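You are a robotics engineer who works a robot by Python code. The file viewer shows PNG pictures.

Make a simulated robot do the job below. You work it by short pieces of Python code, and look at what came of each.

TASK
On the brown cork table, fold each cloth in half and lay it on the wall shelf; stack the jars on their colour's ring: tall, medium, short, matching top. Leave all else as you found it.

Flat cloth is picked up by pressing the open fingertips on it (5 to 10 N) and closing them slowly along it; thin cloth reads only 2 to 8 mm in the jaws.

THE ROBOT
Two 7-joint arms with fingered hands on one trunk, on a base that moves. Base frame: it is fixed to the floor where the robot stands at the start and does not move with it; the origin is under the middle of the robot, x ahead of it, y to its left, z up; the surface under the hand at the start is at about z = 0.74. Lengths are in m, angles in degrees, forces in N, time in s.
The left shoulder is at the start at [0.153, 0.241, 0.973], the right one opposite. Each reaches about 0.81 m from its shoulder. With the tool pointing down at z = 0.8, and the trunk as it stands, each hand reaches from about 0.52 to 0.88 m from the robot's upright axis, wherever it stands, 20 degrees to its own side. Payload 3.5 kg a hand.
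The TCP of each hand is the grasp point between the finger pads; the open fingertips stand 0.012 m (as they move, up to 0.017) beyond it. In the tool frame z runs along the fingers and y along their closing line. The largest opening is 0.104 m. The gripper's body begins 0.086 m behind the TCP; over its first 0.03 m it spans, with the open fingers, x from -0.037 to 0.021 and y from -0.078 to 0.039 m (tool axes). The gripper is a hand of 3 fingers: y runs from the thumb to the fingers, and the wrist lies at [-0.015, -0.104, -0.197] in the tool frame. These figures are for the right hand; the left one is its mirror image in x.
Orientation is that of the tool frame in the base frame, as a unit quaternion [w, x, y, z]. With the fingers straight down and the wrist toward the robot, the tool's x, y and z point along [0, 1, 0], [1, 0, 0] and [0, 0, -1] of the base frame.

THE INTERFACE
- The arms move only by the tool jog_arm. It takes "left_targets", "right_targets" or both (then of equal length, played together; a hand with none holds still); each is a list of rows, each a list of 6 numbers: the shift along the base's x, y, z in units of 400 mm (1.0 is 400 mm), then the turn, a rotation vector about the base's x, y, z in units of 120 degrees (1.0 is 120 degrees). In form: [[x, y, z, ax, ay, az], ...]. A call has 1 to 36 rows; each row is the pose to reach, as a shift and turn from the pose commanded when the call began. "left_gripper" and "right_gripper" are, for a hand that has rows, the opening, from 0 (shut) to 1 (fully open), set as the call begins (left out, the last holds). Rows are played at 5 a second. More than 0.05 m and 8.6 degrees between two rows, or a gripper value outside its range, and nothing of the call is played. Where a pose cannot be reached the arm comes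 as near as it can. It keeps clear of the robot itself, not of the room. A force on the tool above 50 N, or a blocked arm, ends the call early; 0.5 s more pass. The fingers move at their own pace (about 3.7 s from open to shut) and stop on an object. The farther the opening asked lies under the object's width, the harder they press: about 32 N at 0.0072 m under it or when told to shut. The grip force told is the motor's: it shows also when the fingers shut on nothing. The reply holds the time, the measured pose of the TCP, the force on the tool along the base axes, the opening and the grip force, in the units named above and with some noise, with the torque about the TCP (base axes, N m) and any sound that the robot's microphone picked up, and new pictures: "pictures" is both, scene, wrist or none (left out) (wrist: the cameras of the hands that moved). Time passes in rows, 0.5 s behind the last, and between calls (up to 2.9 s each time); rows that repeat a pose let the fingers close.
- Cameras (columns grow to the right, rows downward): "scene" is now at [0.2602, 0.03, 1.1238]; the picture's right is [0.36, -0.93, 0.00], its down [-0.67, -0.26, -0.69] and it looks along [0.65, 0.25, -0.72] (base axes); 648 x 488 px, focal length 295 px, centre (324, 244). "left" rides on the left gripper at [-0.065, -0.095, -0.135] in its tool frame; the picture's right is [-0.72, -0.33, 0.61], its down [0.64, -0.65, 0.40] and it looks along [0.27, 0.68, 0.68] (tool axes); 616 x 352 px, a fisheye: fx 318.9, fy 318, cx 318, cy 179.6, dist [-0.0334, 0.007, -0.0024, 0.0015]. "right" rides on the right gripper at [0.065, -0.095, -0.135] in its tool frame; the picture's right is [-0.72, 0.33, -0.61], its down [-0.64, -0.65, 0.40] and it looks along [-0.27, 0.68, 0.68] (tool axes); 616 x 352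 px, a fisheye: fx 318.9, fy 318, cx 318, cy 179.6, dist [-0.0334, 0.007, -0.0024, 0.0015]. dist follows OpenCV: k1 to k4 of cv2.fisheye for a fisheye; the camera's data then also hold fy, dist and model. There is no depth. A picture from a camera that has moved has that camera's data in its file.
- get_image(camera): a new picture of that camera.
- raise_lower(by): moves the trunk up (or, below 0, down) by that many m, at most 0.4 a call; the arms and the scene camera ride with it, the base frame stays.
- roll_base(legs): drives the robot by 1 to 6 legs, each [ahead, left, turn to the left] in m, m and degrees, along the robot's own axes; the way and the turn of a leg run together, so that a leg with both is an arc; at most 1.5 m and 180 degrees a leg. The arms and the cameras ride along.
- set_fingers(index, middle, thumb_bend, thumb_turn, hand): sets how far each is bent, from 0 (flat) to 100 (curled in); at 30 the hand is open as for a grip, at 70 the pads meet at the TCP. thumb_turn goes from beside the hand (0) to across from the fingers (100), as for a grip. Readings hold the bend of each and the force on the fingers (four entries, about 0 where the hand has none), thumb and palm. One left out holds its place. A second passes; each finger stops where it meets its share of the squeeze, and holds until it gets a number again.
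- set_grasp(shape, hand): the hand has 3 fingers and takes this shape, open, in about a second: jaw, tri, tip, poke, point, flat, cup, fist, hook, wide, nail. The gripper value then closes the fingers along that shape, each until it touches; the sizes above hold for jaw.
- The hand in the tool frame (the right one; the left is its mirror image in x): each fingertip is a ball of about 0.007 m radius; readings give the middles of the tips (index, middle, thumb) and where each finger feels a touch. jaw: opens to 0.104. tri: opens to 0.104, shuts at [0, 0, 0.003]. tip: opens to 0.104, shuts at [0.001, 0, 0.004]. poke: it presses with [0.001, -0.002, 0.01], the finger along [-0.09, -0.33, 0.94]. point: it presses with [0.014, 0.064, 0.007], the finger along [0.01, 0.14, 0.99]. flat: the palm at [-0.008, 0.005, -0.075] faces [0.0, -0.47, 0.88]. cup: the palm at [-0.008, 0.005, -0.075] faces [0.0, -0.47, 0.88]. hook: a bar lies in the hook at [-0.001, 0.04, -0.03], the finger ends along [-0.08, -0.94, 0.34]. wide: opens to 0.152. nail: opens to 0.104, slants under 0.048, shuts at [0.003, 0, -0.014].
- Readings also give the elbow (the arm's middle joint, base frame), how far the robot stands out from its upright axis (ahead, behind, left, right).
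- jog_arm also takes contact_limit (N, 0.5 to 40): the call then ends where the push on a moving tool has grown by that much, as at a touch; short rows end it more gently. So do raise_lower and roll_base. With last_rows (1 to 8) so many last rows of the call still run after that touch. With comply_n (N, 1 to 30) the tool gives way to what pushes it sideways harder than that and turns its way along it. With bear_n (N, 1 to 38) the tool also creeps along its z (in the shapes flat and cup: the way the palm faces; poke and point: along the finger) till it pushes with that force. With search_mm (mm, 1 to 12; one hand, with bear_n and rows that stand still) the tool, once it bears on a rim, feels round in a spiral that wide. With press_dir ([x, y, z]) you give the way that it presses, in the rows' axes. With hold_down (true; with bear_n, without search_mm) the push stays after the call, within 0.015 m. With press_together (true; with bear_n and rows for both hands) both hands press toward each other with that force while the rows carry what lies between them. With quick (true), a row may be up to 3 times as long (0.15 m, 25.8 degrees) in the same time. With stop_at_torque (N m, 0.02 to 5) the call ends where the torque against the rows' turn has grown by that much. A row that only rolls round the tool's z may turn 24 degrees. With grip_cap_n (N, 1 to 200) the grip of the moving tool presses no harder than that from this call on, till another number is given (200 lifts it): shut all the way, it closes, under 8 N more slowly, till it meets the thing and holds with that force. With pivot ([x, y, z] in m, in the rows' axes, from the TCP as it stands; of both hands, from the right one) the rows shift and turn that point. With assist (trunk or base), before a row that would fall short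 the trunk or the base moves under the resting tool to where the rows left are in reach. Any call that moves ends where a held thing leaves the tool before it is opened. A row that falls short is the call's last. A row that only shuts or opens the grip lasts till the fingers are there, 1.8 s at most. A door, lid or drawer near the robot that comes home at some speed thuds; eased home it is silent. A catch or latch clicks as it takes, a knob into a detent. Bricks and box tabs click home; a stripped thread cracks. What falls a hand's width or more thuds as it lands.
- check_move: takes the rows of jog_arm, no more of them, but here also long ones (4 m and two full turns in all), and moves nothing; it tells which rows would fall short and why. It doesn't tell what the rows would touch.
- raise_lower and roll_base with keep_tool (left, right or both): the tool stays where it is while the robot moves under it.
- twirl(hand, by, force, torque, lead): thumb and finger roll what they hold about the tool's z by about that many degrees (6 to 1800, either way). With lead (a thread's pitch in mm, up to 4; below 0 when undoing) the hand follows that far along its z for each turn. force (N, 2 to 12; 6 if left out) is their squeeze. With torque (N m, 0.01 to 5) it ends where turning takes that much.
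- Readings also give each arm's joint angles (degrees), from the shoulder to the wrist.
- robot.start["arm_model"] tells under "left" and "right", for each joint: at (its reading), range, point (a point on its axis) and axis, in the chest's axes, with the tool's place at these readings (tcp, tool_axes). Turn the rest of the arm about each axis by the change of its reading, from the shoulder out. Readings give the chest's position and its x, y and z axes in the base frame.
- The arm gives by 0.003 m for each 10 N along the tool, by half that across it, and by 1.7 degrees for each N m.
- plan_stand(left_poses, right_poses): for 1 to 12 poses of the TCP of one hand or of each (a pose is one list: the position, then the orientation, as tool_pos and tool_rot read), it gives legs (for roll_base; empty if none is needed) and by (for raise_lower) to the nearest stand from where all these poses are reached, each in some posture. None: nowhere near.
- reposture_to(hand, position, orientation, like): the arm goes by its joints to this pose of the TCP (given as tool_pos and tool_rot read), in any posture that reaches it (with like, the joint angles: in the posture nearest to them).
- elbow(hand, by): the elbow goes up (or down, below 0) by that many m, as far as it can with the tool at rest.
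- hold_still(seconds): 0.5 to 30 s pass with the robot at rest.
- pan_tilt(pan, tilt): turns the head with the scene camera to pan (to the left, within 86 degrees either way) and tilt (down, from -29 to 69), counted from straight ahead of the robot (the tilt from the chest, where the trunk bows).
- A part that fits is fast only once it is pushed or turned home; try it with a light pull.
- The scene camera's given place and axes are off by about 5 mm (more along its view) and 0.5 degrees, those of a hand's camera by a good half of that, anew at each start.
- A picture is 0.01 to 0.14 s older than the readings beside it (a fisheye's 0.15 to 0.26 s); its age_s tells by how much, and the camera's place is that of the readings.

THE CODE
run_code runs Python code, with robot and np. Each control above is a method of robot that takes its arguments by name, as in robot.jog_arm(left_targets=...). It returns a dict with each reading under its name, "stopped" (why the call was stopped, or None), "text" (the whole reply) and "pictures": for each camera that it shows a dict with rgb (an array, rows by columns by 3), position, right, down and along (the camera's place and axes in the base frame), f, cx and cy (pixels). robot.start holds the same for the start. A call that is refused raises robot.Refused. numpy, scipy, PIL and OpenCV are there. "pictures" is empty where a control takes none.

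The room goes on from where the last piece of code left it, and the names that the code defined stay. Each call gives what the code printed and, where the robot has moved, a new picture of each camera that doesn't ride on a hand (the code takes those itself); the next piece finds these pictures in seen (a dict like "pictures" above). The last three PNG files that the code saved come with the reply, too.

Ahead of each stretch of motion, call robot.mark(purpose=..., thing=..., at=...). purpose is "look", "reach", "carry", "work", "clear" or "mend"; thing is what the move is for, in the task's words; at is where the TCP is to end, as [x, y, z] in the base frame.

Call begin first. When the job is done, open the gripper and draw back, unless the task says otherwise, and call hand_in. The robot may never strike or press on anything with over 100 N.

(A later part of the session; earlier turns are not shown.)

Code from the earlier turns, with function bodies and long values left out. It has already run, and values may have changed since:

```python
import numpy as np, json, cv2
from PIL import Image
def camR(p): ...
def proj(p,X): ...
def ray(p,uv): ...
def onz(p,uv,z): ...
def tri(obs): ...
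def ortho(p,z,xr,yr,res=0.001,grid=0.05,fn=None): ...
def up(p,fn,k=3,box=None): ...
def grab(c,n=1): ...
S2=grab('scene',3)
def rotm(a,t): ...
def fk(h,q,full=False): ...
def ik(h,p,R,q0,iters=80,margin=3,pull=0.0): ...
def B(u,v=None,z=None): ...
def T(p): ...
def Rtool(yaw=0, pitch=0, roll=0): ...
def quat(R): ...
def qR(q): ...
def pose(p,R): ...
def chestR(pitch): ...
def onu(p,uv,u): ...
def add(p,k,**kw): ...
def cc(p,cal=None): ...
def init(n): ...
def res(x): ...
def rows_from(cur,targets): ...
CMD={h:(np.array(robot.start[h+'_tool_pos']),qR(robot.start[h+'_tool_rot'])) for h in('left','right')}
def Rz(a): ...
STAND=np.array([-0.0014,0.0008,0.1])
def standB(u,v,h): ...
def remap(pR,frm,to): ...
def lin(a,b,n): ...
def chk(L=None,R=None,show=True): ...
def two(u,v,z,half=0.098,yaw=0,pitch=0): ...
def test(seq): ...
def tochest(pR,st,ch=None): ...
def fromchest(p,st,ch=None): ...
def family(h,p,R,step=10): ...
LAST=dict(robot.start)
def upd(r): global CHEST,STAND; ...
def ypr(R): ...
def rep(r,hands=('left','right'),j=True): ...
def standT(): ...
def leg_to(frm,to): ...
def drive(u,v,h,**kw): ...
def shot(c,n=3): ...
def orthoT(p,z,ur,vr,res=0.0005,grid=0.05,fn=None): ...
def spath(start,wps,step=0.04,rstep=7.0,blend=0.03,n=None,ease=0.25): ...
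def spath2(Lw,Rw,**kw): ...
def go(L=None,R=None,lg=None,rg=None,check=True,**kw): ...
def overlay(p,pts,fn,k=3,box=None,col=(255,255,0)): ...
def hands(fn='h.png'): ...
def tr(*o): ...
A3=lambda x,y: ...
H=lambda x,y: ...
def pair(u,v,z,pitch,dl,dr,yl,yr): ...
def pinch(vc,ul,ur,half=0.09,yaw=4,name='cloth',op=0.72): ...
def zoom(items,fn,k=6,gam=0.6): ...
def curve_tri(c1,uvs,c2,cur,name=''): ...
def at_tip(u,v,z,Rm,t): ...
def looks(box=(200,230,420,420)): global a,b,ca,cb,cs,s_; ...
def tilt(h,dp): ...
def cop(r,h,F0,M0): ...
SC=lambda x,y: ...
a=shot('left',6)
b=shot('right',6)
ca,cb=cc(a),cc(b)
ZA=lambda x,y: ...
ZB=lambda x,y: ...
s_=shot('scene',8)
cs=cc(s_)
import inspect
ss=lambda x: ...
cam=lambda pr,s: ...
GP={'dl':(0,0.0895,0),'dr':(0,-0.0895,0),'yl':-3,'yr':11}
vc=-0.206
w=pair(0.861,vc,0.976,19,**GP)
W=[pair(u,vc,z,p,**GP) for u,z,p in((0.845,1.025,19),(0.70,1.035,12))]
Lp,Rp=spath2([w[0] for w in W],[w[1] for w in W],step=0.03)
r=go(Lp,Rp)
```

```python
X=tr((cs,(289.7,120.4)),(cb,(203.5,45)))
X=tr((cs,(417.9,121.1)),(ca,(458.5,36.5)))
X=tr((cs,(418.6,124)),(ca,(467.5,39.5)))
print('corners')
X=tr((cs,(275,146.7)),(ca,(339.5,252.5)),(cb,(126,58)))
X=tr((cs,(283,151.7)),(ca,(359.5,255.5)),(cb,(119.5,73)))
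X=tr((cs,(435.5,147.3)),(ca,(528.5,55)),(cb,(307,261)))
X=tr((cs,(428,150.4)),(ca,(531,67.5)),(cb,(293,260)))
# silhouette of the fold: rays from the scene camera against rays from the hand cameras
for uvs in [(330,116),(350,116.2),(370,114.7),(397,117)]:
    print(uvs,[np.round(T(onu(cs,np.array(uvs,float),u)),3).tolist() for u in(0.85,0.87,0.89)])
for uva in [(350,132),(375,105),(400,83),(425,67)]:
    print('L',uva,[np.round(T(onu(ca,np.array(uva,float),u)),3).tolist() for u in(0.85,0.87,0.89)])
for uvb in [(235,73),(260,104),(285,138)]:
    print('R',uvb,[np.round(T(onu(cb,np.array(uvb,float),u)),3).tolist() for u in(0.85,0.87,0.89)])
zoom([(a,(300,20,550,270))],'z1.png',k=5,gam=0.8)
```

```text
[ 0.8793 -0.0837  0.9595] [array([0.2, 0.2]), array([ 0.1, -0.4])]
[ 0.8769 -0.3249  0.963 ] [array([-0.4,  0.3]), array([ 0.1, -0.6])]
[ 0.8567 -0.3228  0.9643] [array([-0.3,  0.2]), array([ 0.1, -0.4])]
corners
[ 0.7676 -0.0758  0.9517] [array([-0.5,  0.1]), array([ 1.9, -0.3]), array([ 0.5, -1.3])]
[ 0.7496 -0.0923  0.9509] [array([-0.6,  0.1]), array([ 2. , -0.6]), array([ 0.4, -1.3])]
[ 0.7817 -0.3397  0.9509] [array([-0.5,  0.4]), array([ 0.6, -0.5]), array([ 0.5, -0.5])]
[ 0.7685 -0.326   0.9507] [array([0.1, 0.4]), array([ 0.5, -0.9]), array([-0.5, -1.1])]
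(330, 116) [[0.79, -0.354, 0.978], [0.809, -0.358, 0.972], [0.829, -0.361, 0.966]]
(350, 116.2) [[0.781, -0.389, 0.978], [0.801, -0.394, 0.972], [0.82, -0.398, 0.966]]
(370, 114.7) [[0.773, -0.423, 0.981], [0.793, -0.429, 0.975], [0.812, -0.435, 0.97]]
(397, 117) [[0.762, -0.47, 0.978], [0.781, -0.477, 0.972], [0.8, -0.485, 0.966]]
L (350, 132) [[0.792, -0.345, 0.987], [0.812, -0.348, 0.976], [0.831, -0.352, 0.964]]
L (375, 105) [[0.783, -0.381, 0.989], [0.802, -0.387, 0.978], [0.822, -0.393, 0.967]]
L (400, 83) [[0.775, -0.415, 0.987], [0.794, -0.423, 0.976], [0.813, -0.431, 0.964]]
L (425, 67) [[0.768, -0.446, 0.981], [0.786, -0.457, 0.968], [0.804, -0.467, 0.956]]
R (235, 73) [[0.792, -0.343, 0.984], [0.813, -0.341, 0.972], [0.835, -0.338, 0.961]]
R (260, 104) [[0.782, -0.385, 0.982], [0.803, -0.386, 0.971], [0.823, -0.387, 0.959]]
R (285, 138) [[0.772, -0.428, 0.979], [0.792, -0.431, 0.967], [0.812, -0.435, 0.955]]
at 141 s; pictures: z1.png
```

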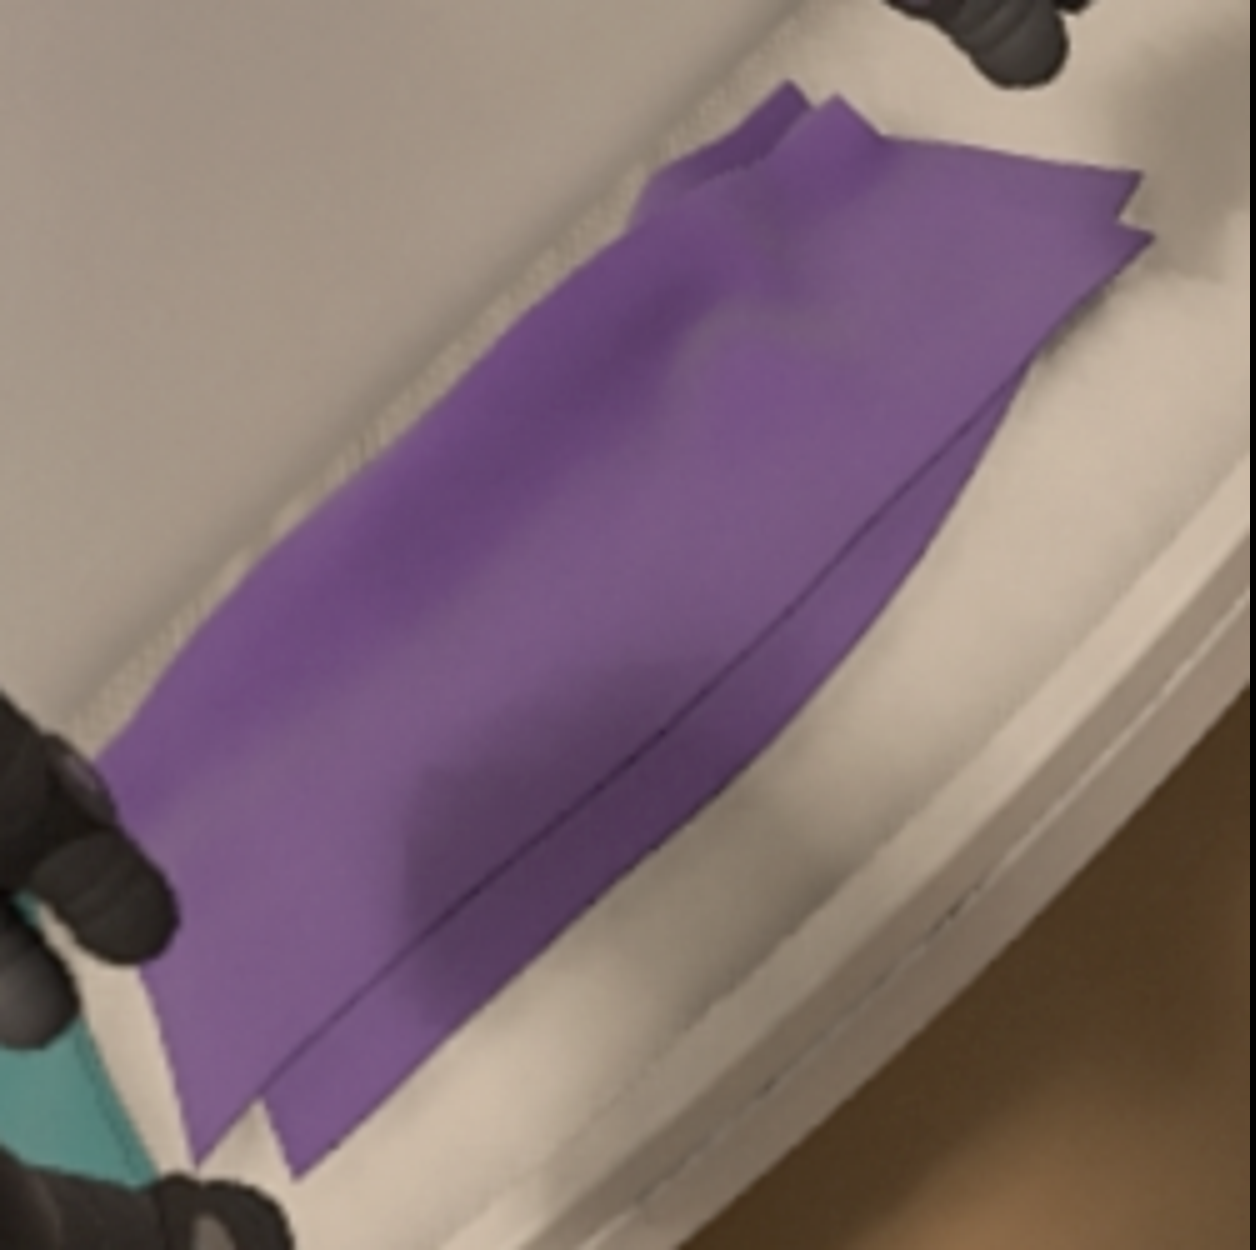

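```python
tl=np.array([0.0007,-0.0230,0.003]); trr=np.array([-0.0007,-0.0222,0.003])
Rl,Rr=Rtool(-4,17),Rtool(9,17)
zl=0.9535+0.007+0.002
gl=at_tip(0.787,-0.128,zl,Rl,tl); gr=at_tip(0.787,-0.280,zl,Rr,trr)
print(T(gl[0]),T(gr[0]),np.linalg.norm(cam(gl,-1)-cam(gr,1)))
robot.mark(purpose='reach',thing='purple cloth',at=[float(x) for x in gl[0]])
Lp,Rp=spath2([(gl[0]+[0,0,0.03],Rl),gl],[(gr[0]+[0,0,0.03],Rr),gr],step=0.025,blend=0.02)
r=go(Lp,Rp); rep(r,j=False)
if not r['stopped']:
    robot.mark(purpose='work',thing='purple cloth',at=[float(x) for x in gl[0]+B(-0.017,0,0)])
    l0,r0=CMD['left'],CMD['right']
    Lp=[l0]*2+lin(l0,(l0[0]+B(-0.019,-0.002,0),l0[1]),6); Rp=[r0]*2+lin(r0,(r0[0]+B(-0.012,0.001,0),r0[1]),6)
    r=go(Lp,Rp,bear_n=3); rep(r)
looks((200,40,470,200))
```

```text
[ 0.808  -0.1302  0.9721] [ 0.807  -0.2761  0.9719] 0.04669951750636672
t 143.2 stopped: None
  left T [ 0.8085 -0.13    0.9726] ypr [-3.9 16.9  0.2] F [0.9, 0.7, 0.8] M [-0.04, 0.2, -0.07] w 0.0321 gf 0.0 ff [0.0, 0.0, 0.0, 0.0, 0.0, 0.0]
  right T [ 0.8071 -0.2764  0.9717] ypr [ 9.4 16.5 -0.1] F [-0.6, -0.6, -0.2] M [0.11, -0.08, -0.01] w 0.0303 gf 0.0 ff [0.1, 0.0, 0.0, 0.1, 0.1, 0.1]
  > left joints allow a turn about the tool's z of : [60.0, -60.0]
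  > right joints allow a turn about the tool's z of : [60.0, -20.0]
t 145.3 stopped: None
  left T [ 0.79   -0.1325  0.9699] ypr [-3.9 16.9  0.2] F [2.4, 0.7, 5.8] M [-0.04, 0.3, -0.05] w 0.0323 gf 0.2 ff [0.1, 0.0, 0.0, 0.0, 0.0, 0.0]
     tips [[-0.006, 0.0224, 0.0037], [0.011, 0.0232, 0.0047], [-0.0001, -0.0224, 0.0027]] q [125.1, 17.4, -79.8, 72.7, 55.3, -73.5, 53.4]
  right T [ 0.7957 -0.2751  0.9694] ypr [ 9.5 16.5  0.1] F [1.2, 0.2, 4.5] M [0.06, 0.06, -0.02] w 0.0316 gf 0.0 ff [0.0, 0.1, 0.0, 0.0, 0.1, 0.0]
     tips [[0.0064, 0.0235, 0.0042], [-0.0113, 0.0229, 0.0039], [0.0001, -0.0219, 0.0034]] q [129.9, 19.5, -88.4, 71.1, -114.6, 64.1, -131.1]
  > left joints allow a turn about the tool's z of : [70.0, -60.0]
  > right joints allow a turn about the tool's z of : [70.0, -20.0]
at 145 s; pictures: scene, h.png, z2.png
```

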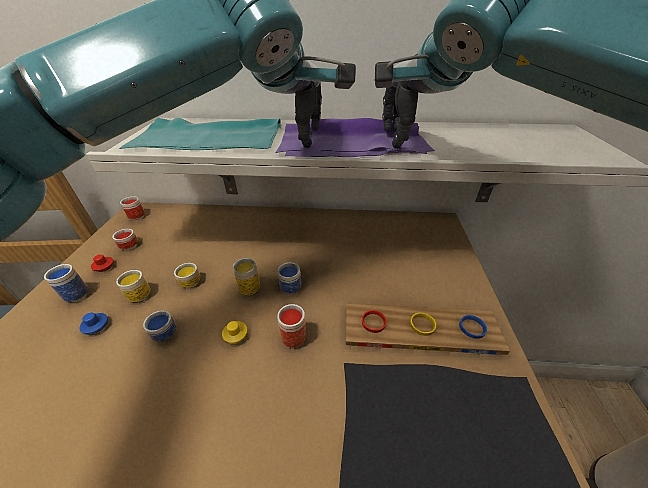

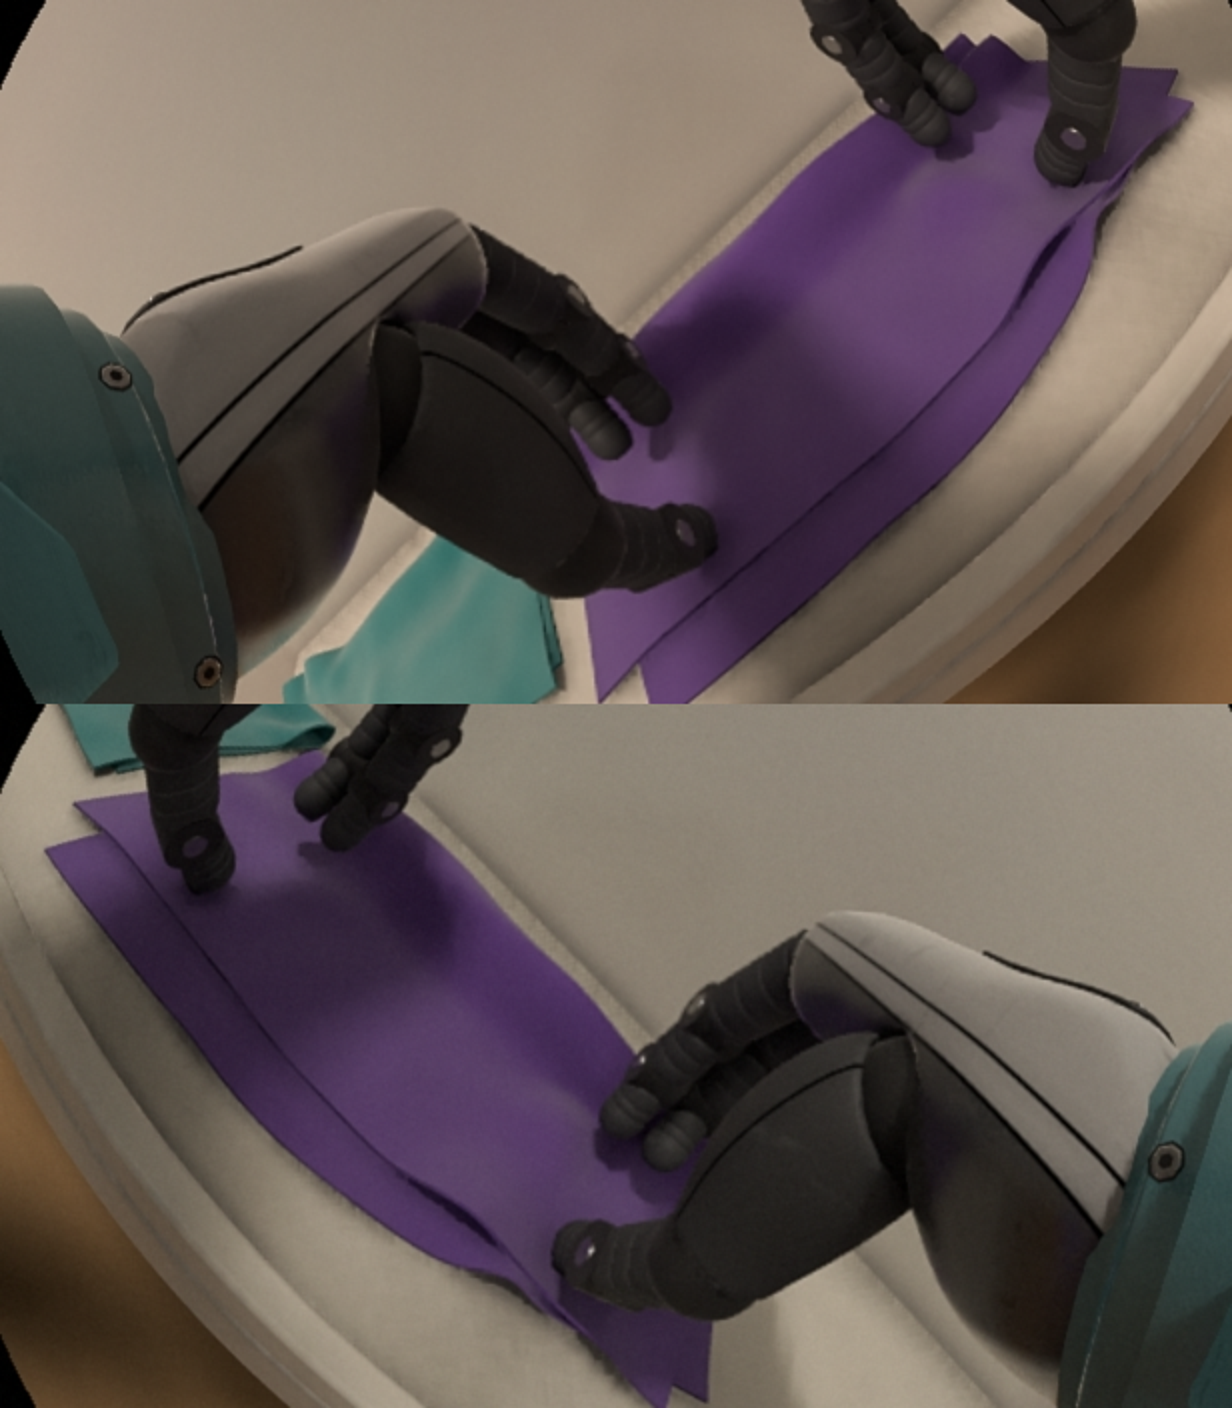

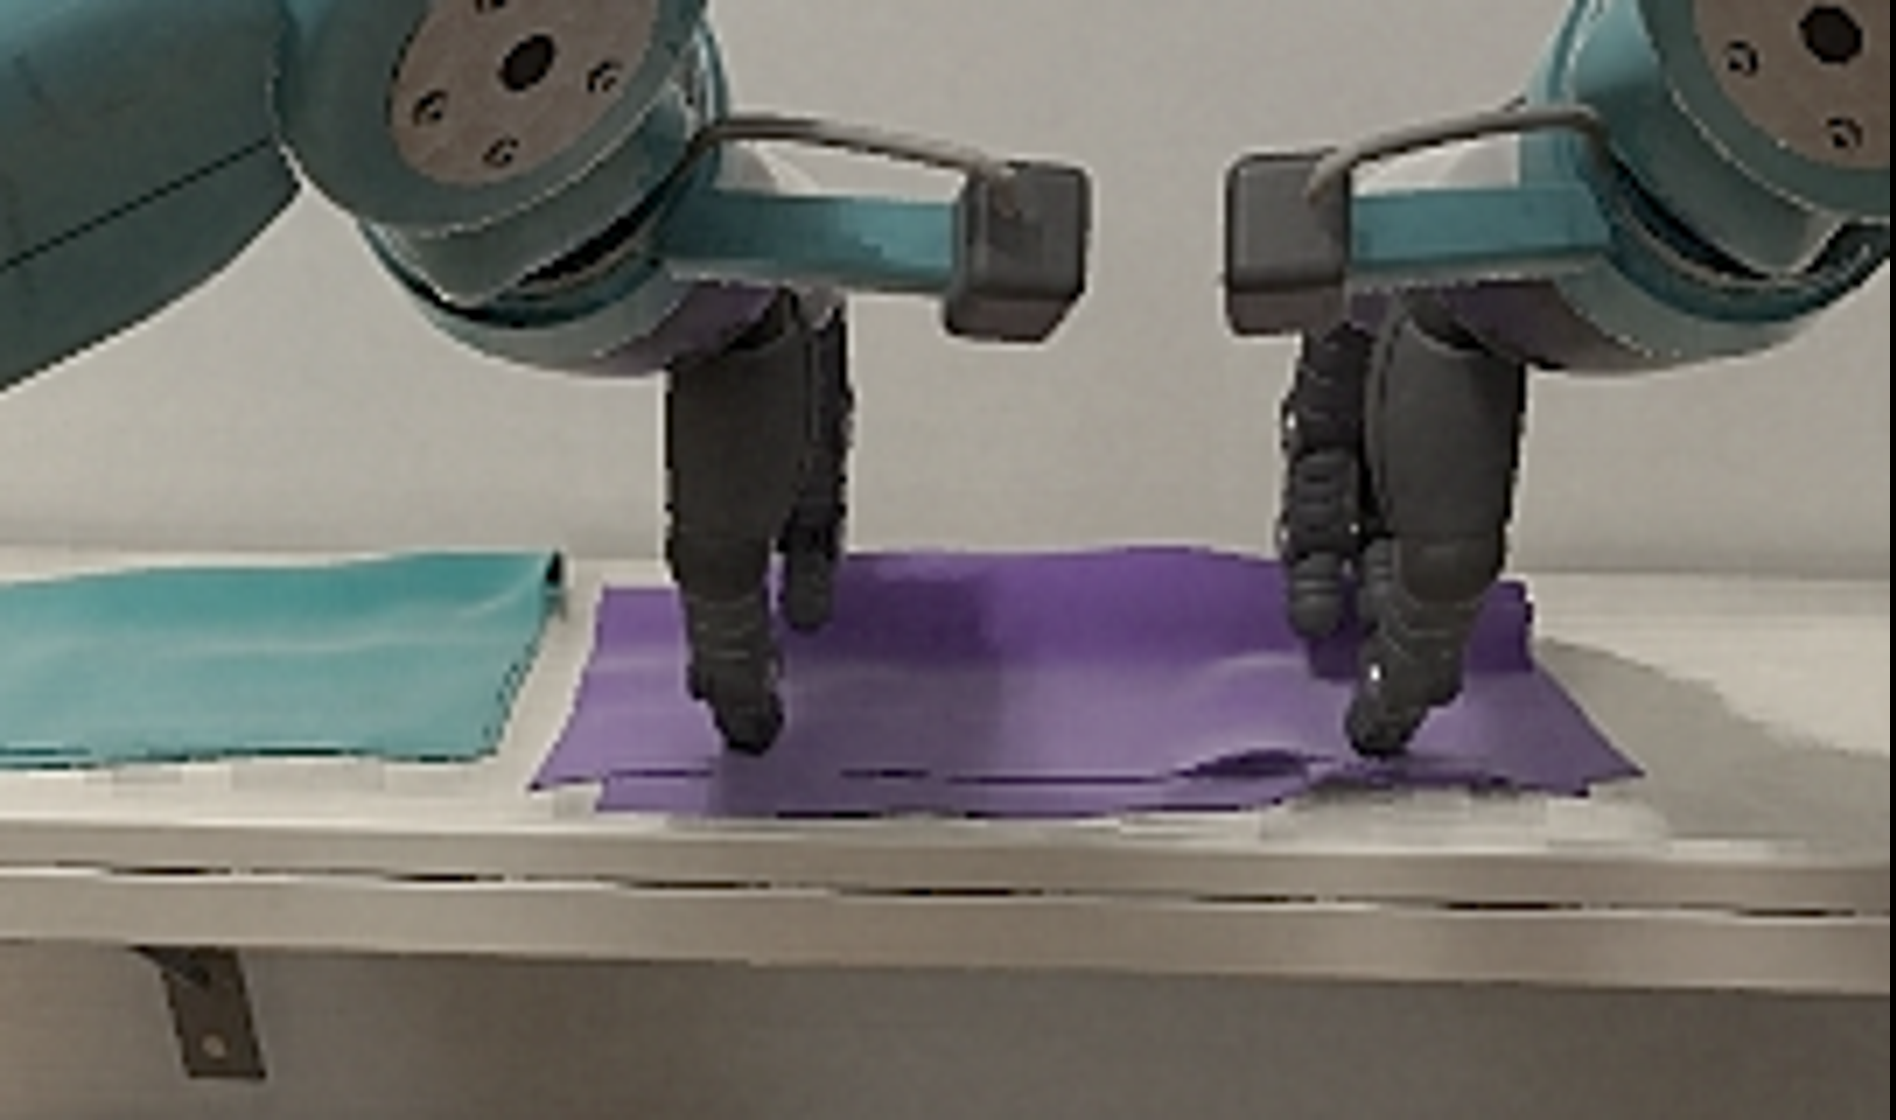

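```python
robot.mark(purpose='clear',thing='purple cloth',at=[float(x) for x in B(0.74,-0.206,1.02)])
l0,r0=CMD['left'],CMD['right']
Lp,Rp=spath2([(l0[0]+[0,0,0.03],l0[1]),(B(0.745,-0.112,1.022),Rtool(-6,10))],[(r0[0]+[0,0,0.03],r0[1]),(B(0.745,-0.295,1.022),Rtool(6,10))],step=0.025,blend=0.02)
r=go(Lp,Rp); rep(r,j=False)
a,b=hands(); Pa,Pb=a,b
robot.mark(purpose='reach',thing='black cloth',at=[float(x) for x in B(0.385,-0.24,0.752)])
r=drive(-0.18,-0.25,0); rep(r,j=False)
s_=shot('scene'); cs=cc(s_); SB=s_
orthoT(s_,0.7412,(0.22,0.56),(-0.50,-0.16),res=0.0004,grid=0.02,fn='o1.png');
```

```text
t 146.8 stopped: None
  left T [ 0.7453 -0.1121  1.0194] ypr [-6.1 10.3 -0.2] F [0.7, -0.1, 0.7] M [0.04, 0.2, 0.0] w 0.0338 gf 0.1 ff [0.0, 0.0, 0.0, 0.0, 0.0, 0.0]
  right T [ 0.7457 -0.2947  1.0202] ypr [ 5.6 10.2 -0. ] F [0.2, -0.8, -0.3] M [0.14, 0.0, 0.04] w 0.0323 gf 0.2 ff [0.0, 0.1, 0.0, 0.0, 0.0, 0.1]
  > left joints allow a turn about the tool's z of : [70.0, -70.0]
  > right joints allow a turn about the tool's z of : [70.0, -30.0]
stand [-0.1758 -0.2455  0.3   ] t 148.7 None
t 148.7 stopped: None
  left T [ 0.5407 -0.1584  1.0199] ypr [-6.  10.2 -0.3] F [0.5, 0.4, 0.5] M [-0.01, 0.13, -0.05] w 0.0338 gf 0.1 ff [0.0, 0.0, 0.0, 0.1, 0.0, 0.0]
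  right T [ 0.5408 -0.3415  1.0197] ypr [ 5.7 10.2 -0.1] F [-0.3, -0.7, -0.2] M [0.1, -0.03, 0.01] w 0.0323 gf 0.1 ff [0.0, 0.0, 0.0, 0.0, 0.0, 0.1]
at 149 s; pictures: scene, h.png, o1.png
```

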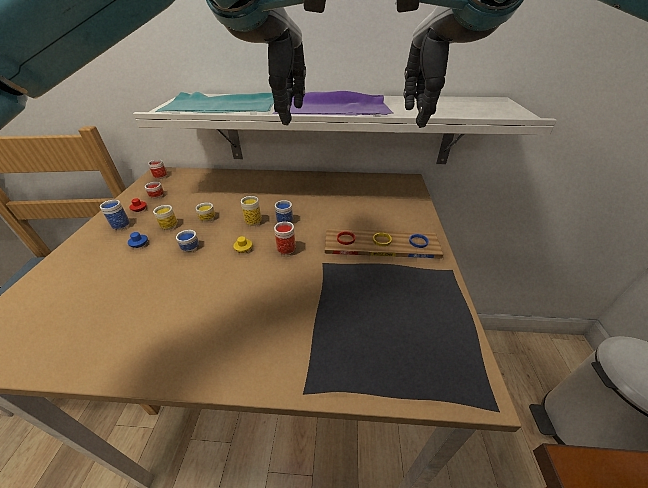

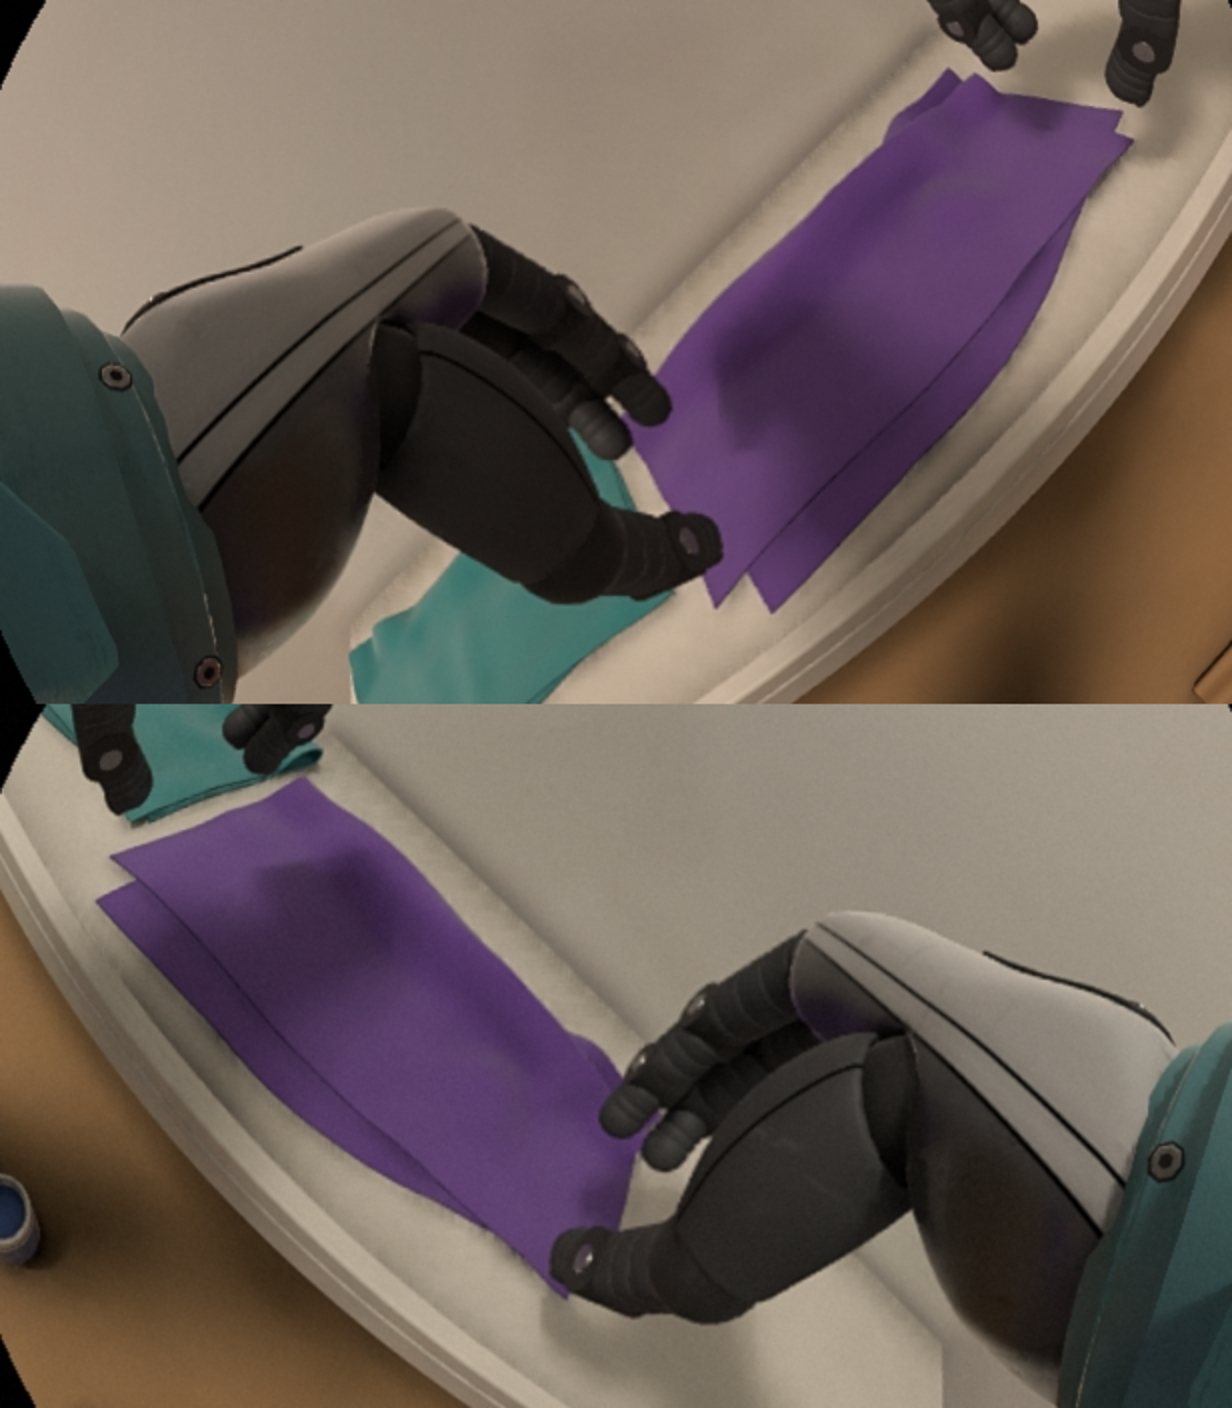

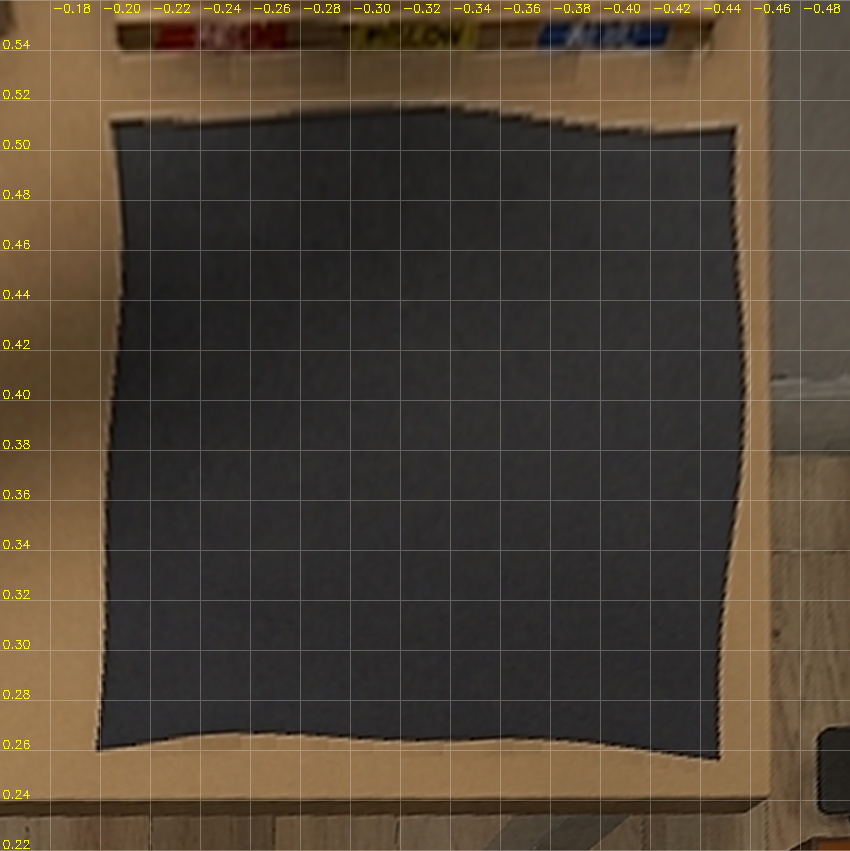

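```python
gl=(B(0.3875,-0.242,0.7565),Rtool(-8)); gr=(B(0.384,-0.420,0.7565),Rtool(2))
hv=lambda g,d:(g[0]+[0,0,d],g[1])
Lp,Rp=spath2([hv(gl,0.06),gl],[hv(gr,0.06),gr],step=0.035)
print(len(Lp),chk(Lp,Rp)['text'][:400])
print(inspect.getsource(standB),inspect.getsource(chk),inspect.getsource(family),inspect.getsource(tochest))
for st in [(0.03,-0.25,-8),(0.03,-0.25,-12),(0.03,-0.26,-10),(0.03,-0.25,-16)]:
  for yl,yr,pt,uu in [(-14,0,28,0.845),(-10,0,24,0.84)]:
    S=standB(*st)
    GB={'dl':(0,0.089,0),'dr':(0,-0.089,0),'yl':yl,'yr':yr}
    c0=pair(0.64,-0.475,1.045,15,**GB); c1=pair(uu,-0.475,0.976,pt,**GB)
    c=test([(S,c0,4),(S,c1,8)])
    print(st,yl,yr,pt,uu,c['text'].split('\n')[0][:260])
```

```text
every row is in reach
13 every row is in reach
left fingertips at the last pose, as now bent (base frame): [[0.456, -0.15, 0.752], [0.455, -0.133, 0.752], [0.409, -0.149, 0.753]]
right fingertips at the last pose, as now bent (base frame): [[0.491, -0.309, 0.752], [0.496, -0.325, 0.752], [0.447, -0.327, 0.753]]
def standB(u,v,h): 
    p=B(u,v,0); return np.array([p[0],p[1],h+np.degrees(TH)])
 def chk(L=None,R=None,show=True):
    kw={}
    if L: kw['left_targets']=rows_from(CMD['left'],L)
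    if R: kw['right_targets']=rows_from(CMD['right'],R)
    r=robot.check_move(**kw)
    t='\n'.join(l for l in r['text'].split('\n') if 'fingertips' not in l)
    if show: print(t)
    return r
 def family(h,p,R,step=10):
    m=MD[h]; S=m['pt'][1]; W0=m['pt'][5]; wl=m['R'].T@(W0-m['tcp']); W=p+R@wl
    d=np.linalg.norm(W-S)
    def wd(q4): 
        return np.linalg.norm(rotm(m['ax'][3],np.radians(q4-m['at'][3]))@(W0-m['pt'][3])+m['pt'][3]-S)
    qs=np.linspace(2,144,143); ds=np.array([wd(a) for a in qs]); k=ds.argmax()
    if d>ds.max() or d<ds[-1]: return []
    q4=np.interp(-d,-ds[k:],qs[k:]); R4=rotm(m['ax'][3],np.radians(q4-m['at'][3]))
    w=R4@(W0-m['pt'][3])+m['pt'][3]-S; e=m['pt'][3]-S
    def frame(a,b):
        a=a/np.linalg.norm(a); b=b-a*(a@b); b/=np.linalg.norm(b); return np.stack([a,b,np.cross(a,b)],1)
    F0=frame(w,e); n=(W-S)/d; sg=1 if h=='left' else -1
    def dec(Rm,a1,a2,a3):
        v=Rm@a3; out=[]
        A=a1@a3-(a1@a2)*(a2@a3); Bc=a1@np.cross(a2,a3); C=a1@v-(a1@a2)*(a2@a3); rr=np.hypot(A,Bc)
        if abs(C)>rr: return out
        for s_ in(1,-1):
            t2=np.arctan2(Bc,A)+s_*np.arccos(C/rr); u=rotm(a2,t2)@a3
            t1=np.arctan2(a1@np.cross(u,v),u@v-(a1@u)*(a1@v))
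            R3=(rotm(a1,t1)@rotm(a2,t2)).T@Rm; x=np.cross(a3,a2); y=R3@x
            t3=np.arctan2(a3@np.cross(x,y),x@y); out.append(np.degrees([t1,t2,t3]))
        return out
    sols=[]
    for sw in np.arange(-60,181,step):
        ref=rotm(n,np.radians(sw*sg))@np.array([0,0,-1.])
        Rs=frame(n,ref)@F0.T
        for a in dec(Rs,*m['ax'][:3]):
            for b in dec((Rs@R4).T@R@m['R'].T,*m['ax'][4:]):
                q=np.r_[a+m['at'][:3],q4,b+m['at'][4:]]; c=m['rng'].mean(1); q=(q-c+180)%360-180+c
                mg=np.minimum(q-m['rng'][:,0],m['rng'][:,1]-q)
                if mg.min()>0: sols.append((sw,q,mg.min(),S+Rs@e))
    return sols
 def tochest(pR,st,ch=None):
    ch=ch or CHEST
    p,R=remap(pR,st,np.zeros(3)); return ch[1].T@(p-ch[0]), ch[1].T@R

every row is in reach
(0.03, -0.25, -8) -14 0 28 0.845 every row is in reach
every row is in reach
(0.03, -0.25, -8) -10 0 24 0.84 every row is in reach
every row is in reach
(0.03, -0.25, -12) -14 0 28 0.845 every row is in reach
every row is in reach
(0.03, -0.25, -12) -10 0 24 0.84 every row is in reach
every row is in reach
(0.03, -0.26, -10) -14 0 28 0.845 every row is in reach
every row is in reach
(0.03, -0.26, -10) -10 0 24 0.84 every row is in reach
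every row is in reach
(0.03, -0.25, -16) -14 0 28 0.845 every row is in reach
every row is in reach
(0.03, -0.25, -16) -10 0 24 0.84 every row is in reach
at 149 s; pictures: scene
```

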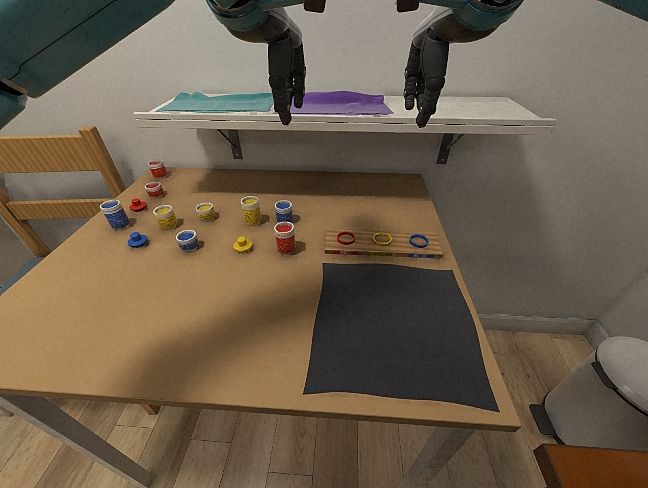

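```python
print([k for k in LAST if 'elbow' in k],[np.round(T(np.array(LAST[k])),3) for k in LAST if 'elbow' in k])
ims=[globals()[k] for k in('S0','S1','S2','S3','S4','S5','S6') if k in globals()]
ims=[i['rgb'] for i in ims]
while len(ims)<9: ims.append(np.zeros_like(ims[0]))
Image.fromarray(np.vstack([np.hstack(ims[i:i+3]) for i in(0,3,6)])).save('all.png')
for sw,q,mg,e in family('right',*tochest(gr,STAND),step=15):
    print(sw,np.round(q),round(mg),np.round(T(fromchest((e,np.eye(3)),STAND)[0]),3))
```

```text
['left_elbow', 'right_elbow'] [array([0.252, 0.07 , 1.07 ]), array([ 0.241, -0.573,  1.096])]
Traceback (most recent call last):
  File "code73", line 8, in <module>
    print(sw,np.round(q),round(mg),np.round(T(fromchest((e,np.eye(3)),STAND)[0]),3))
                                              ~~~~~~~~~^^^^^^^^^^^^^^^^^^^^^
  File "code10", line 8, in fromchest
    return Rz(st[2])@(ch[1]@p+ch[0])+np.r_[st[:2],0]
                      ~~~~~^~
ValueError: setting an array element with a sequence. The requested array has an inhomogeneous shape after 2 dimensions. The detected shape was (2, 3) + inhomogeneous part.
at 149 s; pictures: all.png
```

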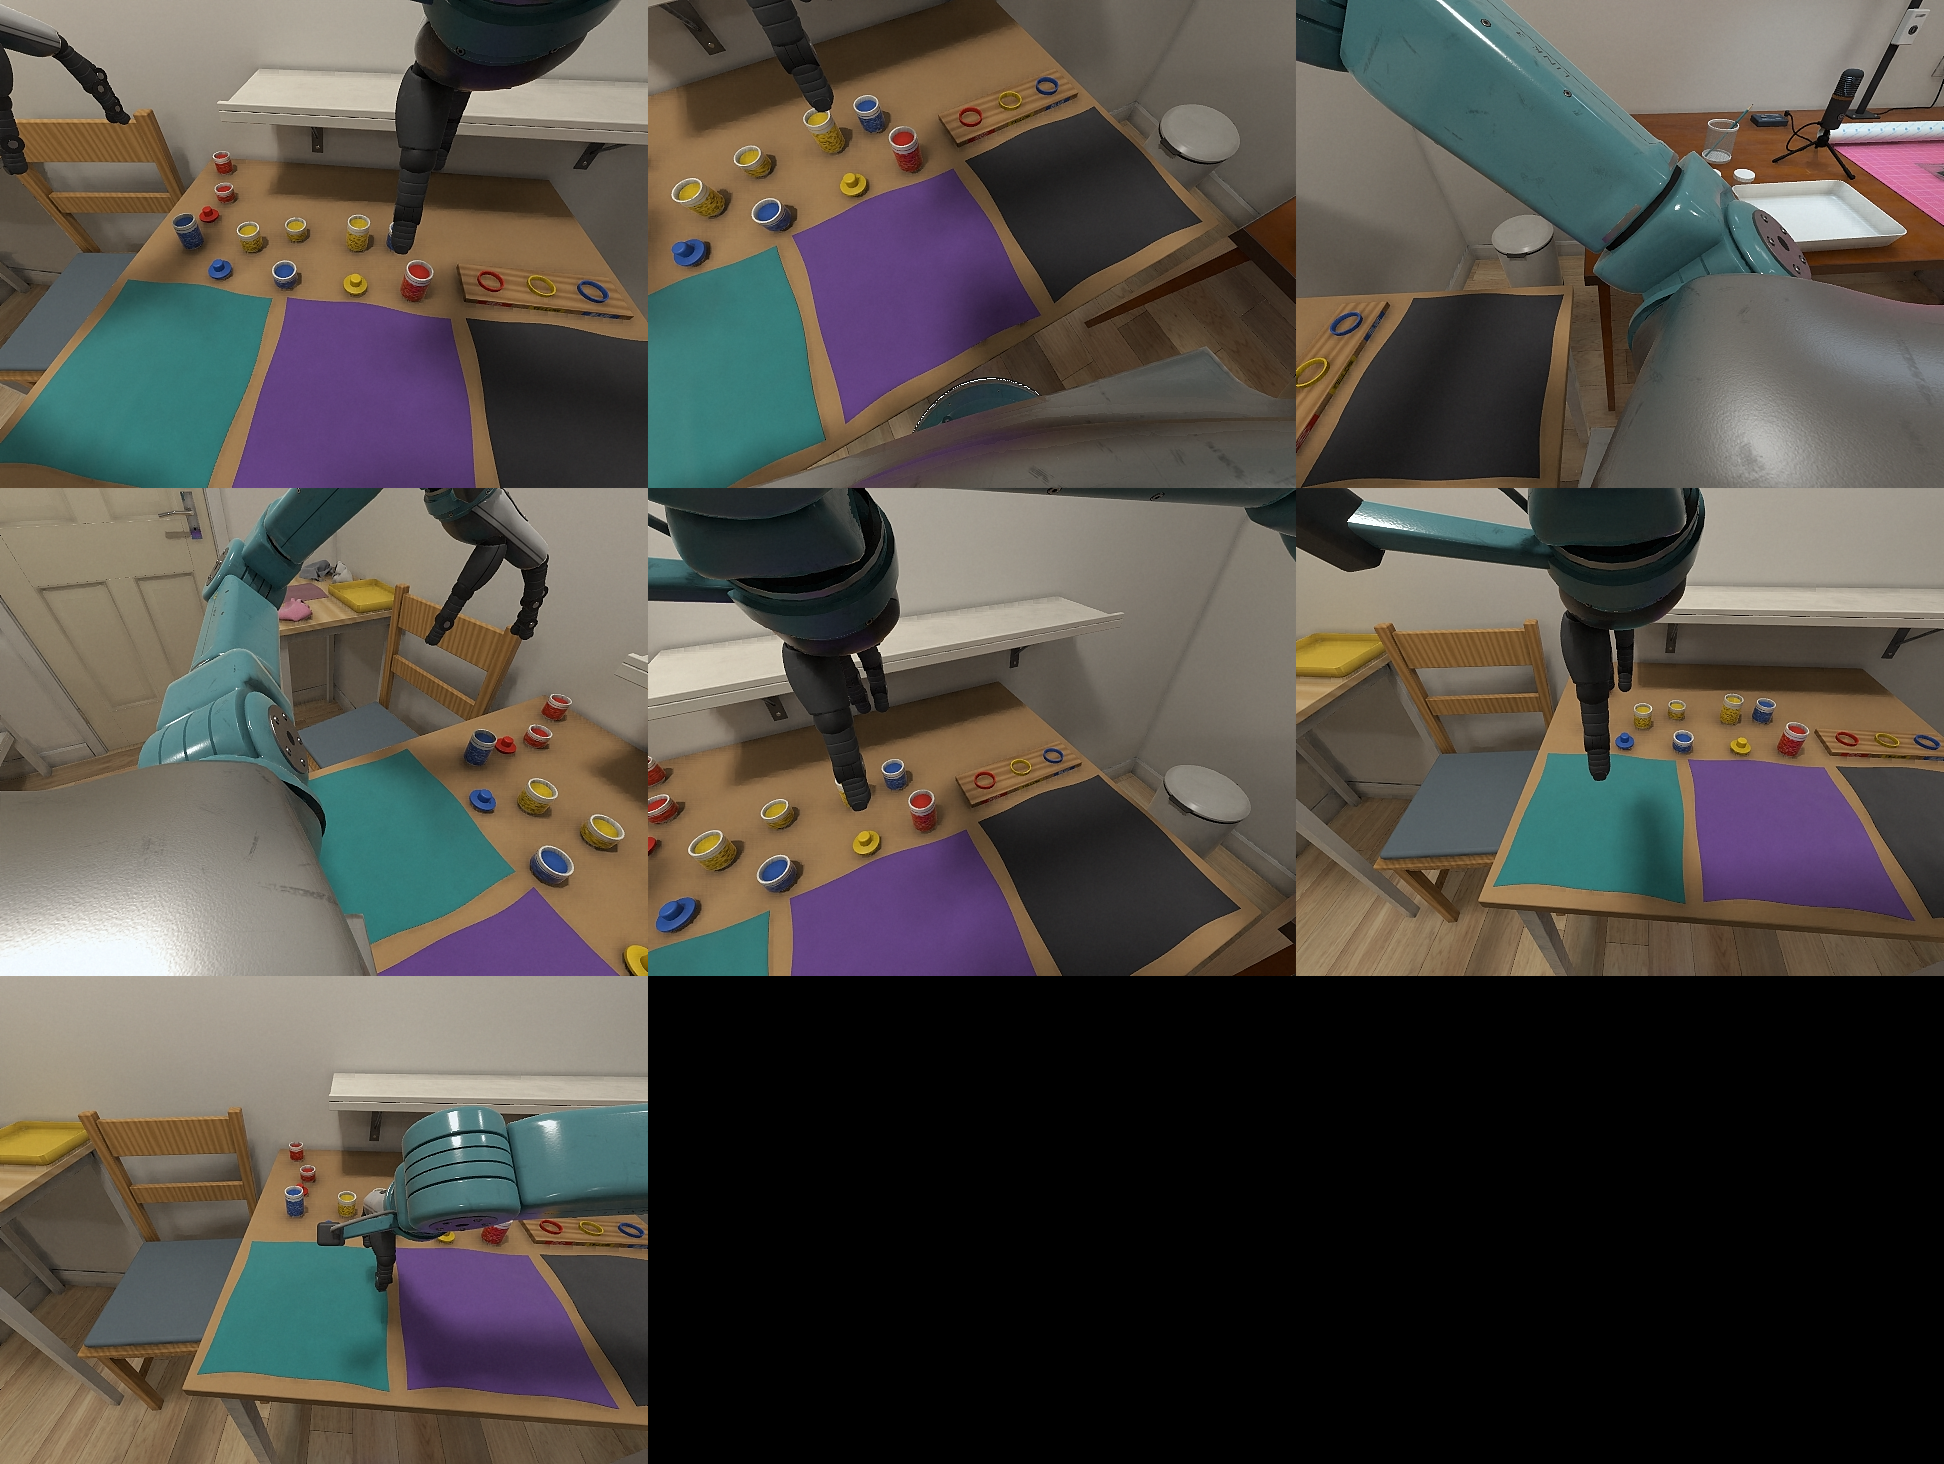

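```python
p=dict(S2); p['cam']='scene'; p=cc(p)
for nm,uv in(('glass',(421,160)),('mic',(527,163)),('tray near',(600,248)),('tray far',(545,195)),('jar',(448,180))):
    X=onz(p,np.array(uv,float),0.755); print(nm,np.round(T(X),3))
def top(uv,X):
    d=ray(p,np.array(uv,float)); t=np.linalg.norm((X-p['position'])[:2])/np.linalg.norm(d[:2]); return np.round(T(p['position']+d*t),3)
print('brush top',top((455,105),onz(p,np.array((421,160.)),0.755)),'mic top',top((557,70),onz(p,np.array((527,163.)),0.755)))
print(LAST['right_joint angles'])
for sw,q,mg,e in family('right',*tochest(gr,STAND),step=15):
    print(sw,np.round(q),round(mg),np.round(T(fromchest(e,STAND)),3))
```

```text
glass [-0.142 -0.9    0.755]
mic [-0.432 -0.863  0.755]
tray near [-0.373 -0.513  0.755]
tray far [-0.382 -0.7    0.755]
jar [-0.178 -0.784  0.755]
brush top [-0.188 -0.88   0.909] mic top [-0.41  -0.881  0.981]
[137.1, 21.4, -85.6, 73.9, -106.2, 77.6, -131.1]
-15 [ 47. -20.   1. 128. 160. 114. 165.] 1 [ 0.124 -0.385  0.728]
-15 [  47.  -20.    1.  128.  -20. -114.  -15.] 1 [ 0.124 -0.385  0.728]
45 [  61.   29.  -33.  128. -152.  110. -136.] 5 [ 0.167 -0.623  0.776]
45 [  61.   29.  -33.  128.   28. -110.   44.] 5 [ 0.167 -0.623  0.776]
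60 [  71.   39.  -46.  128. -143.  102. -123.] 13 [ 0.176 -0.664  0.824]
60 [  71.   39.  -46.  128.   37. -102.   57.] 13 [ 0.176 -0.664  0.824]
75 [  86.   47.  -63.  128. -136.   93. -113.] 16 [ 0.184 -0.692  0.882]
75 [ 86.  47. -63. 128.  44. -93.  67.] 16 [ 0.184 -0.692  0.882]
90 [ 105.   50.  -85.  128. -130.   83. -103.] 16 [ 0.19  -0.703  0.945]
90 [105.  50. -85. 128.  50. -83.  77.] 16 [ 0.19  -0.703  0.945]
105 [ -56.  131.   72.  128. -126.   72.  -95.] 10 [ 0.193 -0.699  1.009]
105 [-56. 131.  72. 128.  54. -72.  85.] 10 [ 0.193 -0.699  1.009]
105 [ 125.   49. -108.  128. -126.   72.  -95.] 16 [ 0.193 -0.699  1.009]
105 [ 125.   49. -108.  128.   54.  -72.   85.] 16 [ 0.193 -0.699  1.009]
120 [ -39.  137.   53.  128. -124.   61.  -86.] 10 [ 0.192 -0.678  1.07 ]
120 [-39. 137.  53. 128.  56. -61.  94.] 10 [ 0.192 -0.678  1.07 ]
120 [ 141.   43. -127.  128. -124.   61.  -86.] 16 [ 0.192 -0.678  1.07 ]
120 [ 141.   43. -127.  128.   56.  -61.   94.] 16 [ 0.192 -0.678  1.07 ]
135 [ -27.  146.   38.  128. -124.   49.  -76.] 1 [ 0.19  -0.642  1.124]
135 [-27. 146.  38. 128.  56. -49. 104.] 1 [ 0.19  -0.642  1.124]
135 [ 153.   34. -142.  128. -124.   49.  -76.] 5 [ 0.19  -0.642  1.124]
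135 [ 153.   34. -142.  128.   56.  -49.  104.] 5 [ 0.19  -0.642  1.124]
at 149 s; pictures: none, as the robot has not moved
```

```python
gl=(B(0.388,-0.242,0.7565),Rtool(-8,0.3)); gr=(B(0.384,-0.420,0.7565),Rtool(2,0.3))
robot.mark(purpose='reach',thing='black cloth',at=[float(x) for x in B(0.388,-0.242,0.752)])
Lp,Rp=spath2([hv(gl,0.06),gl],[hv(gr,0.085),hv(gr,0.028)],step=0.035)
r=go(Lp,Rp,lg=0.6,rg=0.45); rep(r)
F0=np.array(r['left_ft_force']); M0=np.array(r['left_wrist_torque'])
if not r['stopped']:
    r=go(L=[CMD['left']]*4,bear_n=7); rep(r,('left',)); print(cop(r,'left',F0,M0))
looks((230,200,520,440))
```

```text
t 151.9 stopped: None
  left T [ 0.3876 -0.2422  0.7563] ypr [-8.   0.2  0.1] F [0.3, 0.0, 0.2] M [0.02, 0.08, 0.01] w 0.061 gf 0.1 ff [0.0, 0.0, 0.0, 0.0, 0.0, 0.1]
     tips [[-0.0065, 0.0383, 0.0041], [0.0109, 0.0374, 0.0037], [-0.0005, -0.0391, 0.0026]] q [107.9, 19.7, -89.1, 112.3, 49.1, -87.6, 85.0]
  right T [ 0.3837 -0.4204  0.7844] ypr [1.9 0.2 0.1] F [-0.5, -0.5, 0.2] M [0.07, -0.04, 0.03] w 0.0452 gf 0.1 ff [0.0, 0.0, 0.1, 0.0, 0.1, 0.1]
     tips [[0.0052, 0.0301, 0.0049], [-0.0113, 0.0294, 0.0046], [0.0005, -0.0307, 0.0029]] q [119.1, 50.5, -95.8, 127.9, -123.2, 78.6, -100.0]
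  > left joints allow a turn about the tool's z of : [210.0, -120.0]
  > right joints allow a turn about the tool's z of : [300.0, -50.0]
t 153.2 stopped: None
  left T [ 0.3883 -0.2423  0.7519] ypr [-7.9  0.4  0.1] F [-0.6, 0.3, 7.6] M [0.09, -0.03, 0.02] w 0.0614 gf 0.0 ff [0.1, 0.1, 0.1, 0.0, 0.0, 0.0]
     tips [[-0.0065, 0.0383, 0.0041], [0.0109, 0.0374, 0.0037], [-0.0003, -0.0397, 0.0034]] q [107.3, 19.7, -89.5, 112.1, 48.2, -87.3, 85.1]
  > left_mean force : [0.08, 0.0, 4.57]
  > right_mean force : [-0.66, -0.38, 0.21]
  > left joints allow a turn about the tool's z of : [210.0, -120.0]
(np.float64(0.01784168436708371), array([-0.8068,  0.499 ,  7.4   ]))
at 153 s; pictures: scene, h.png
```

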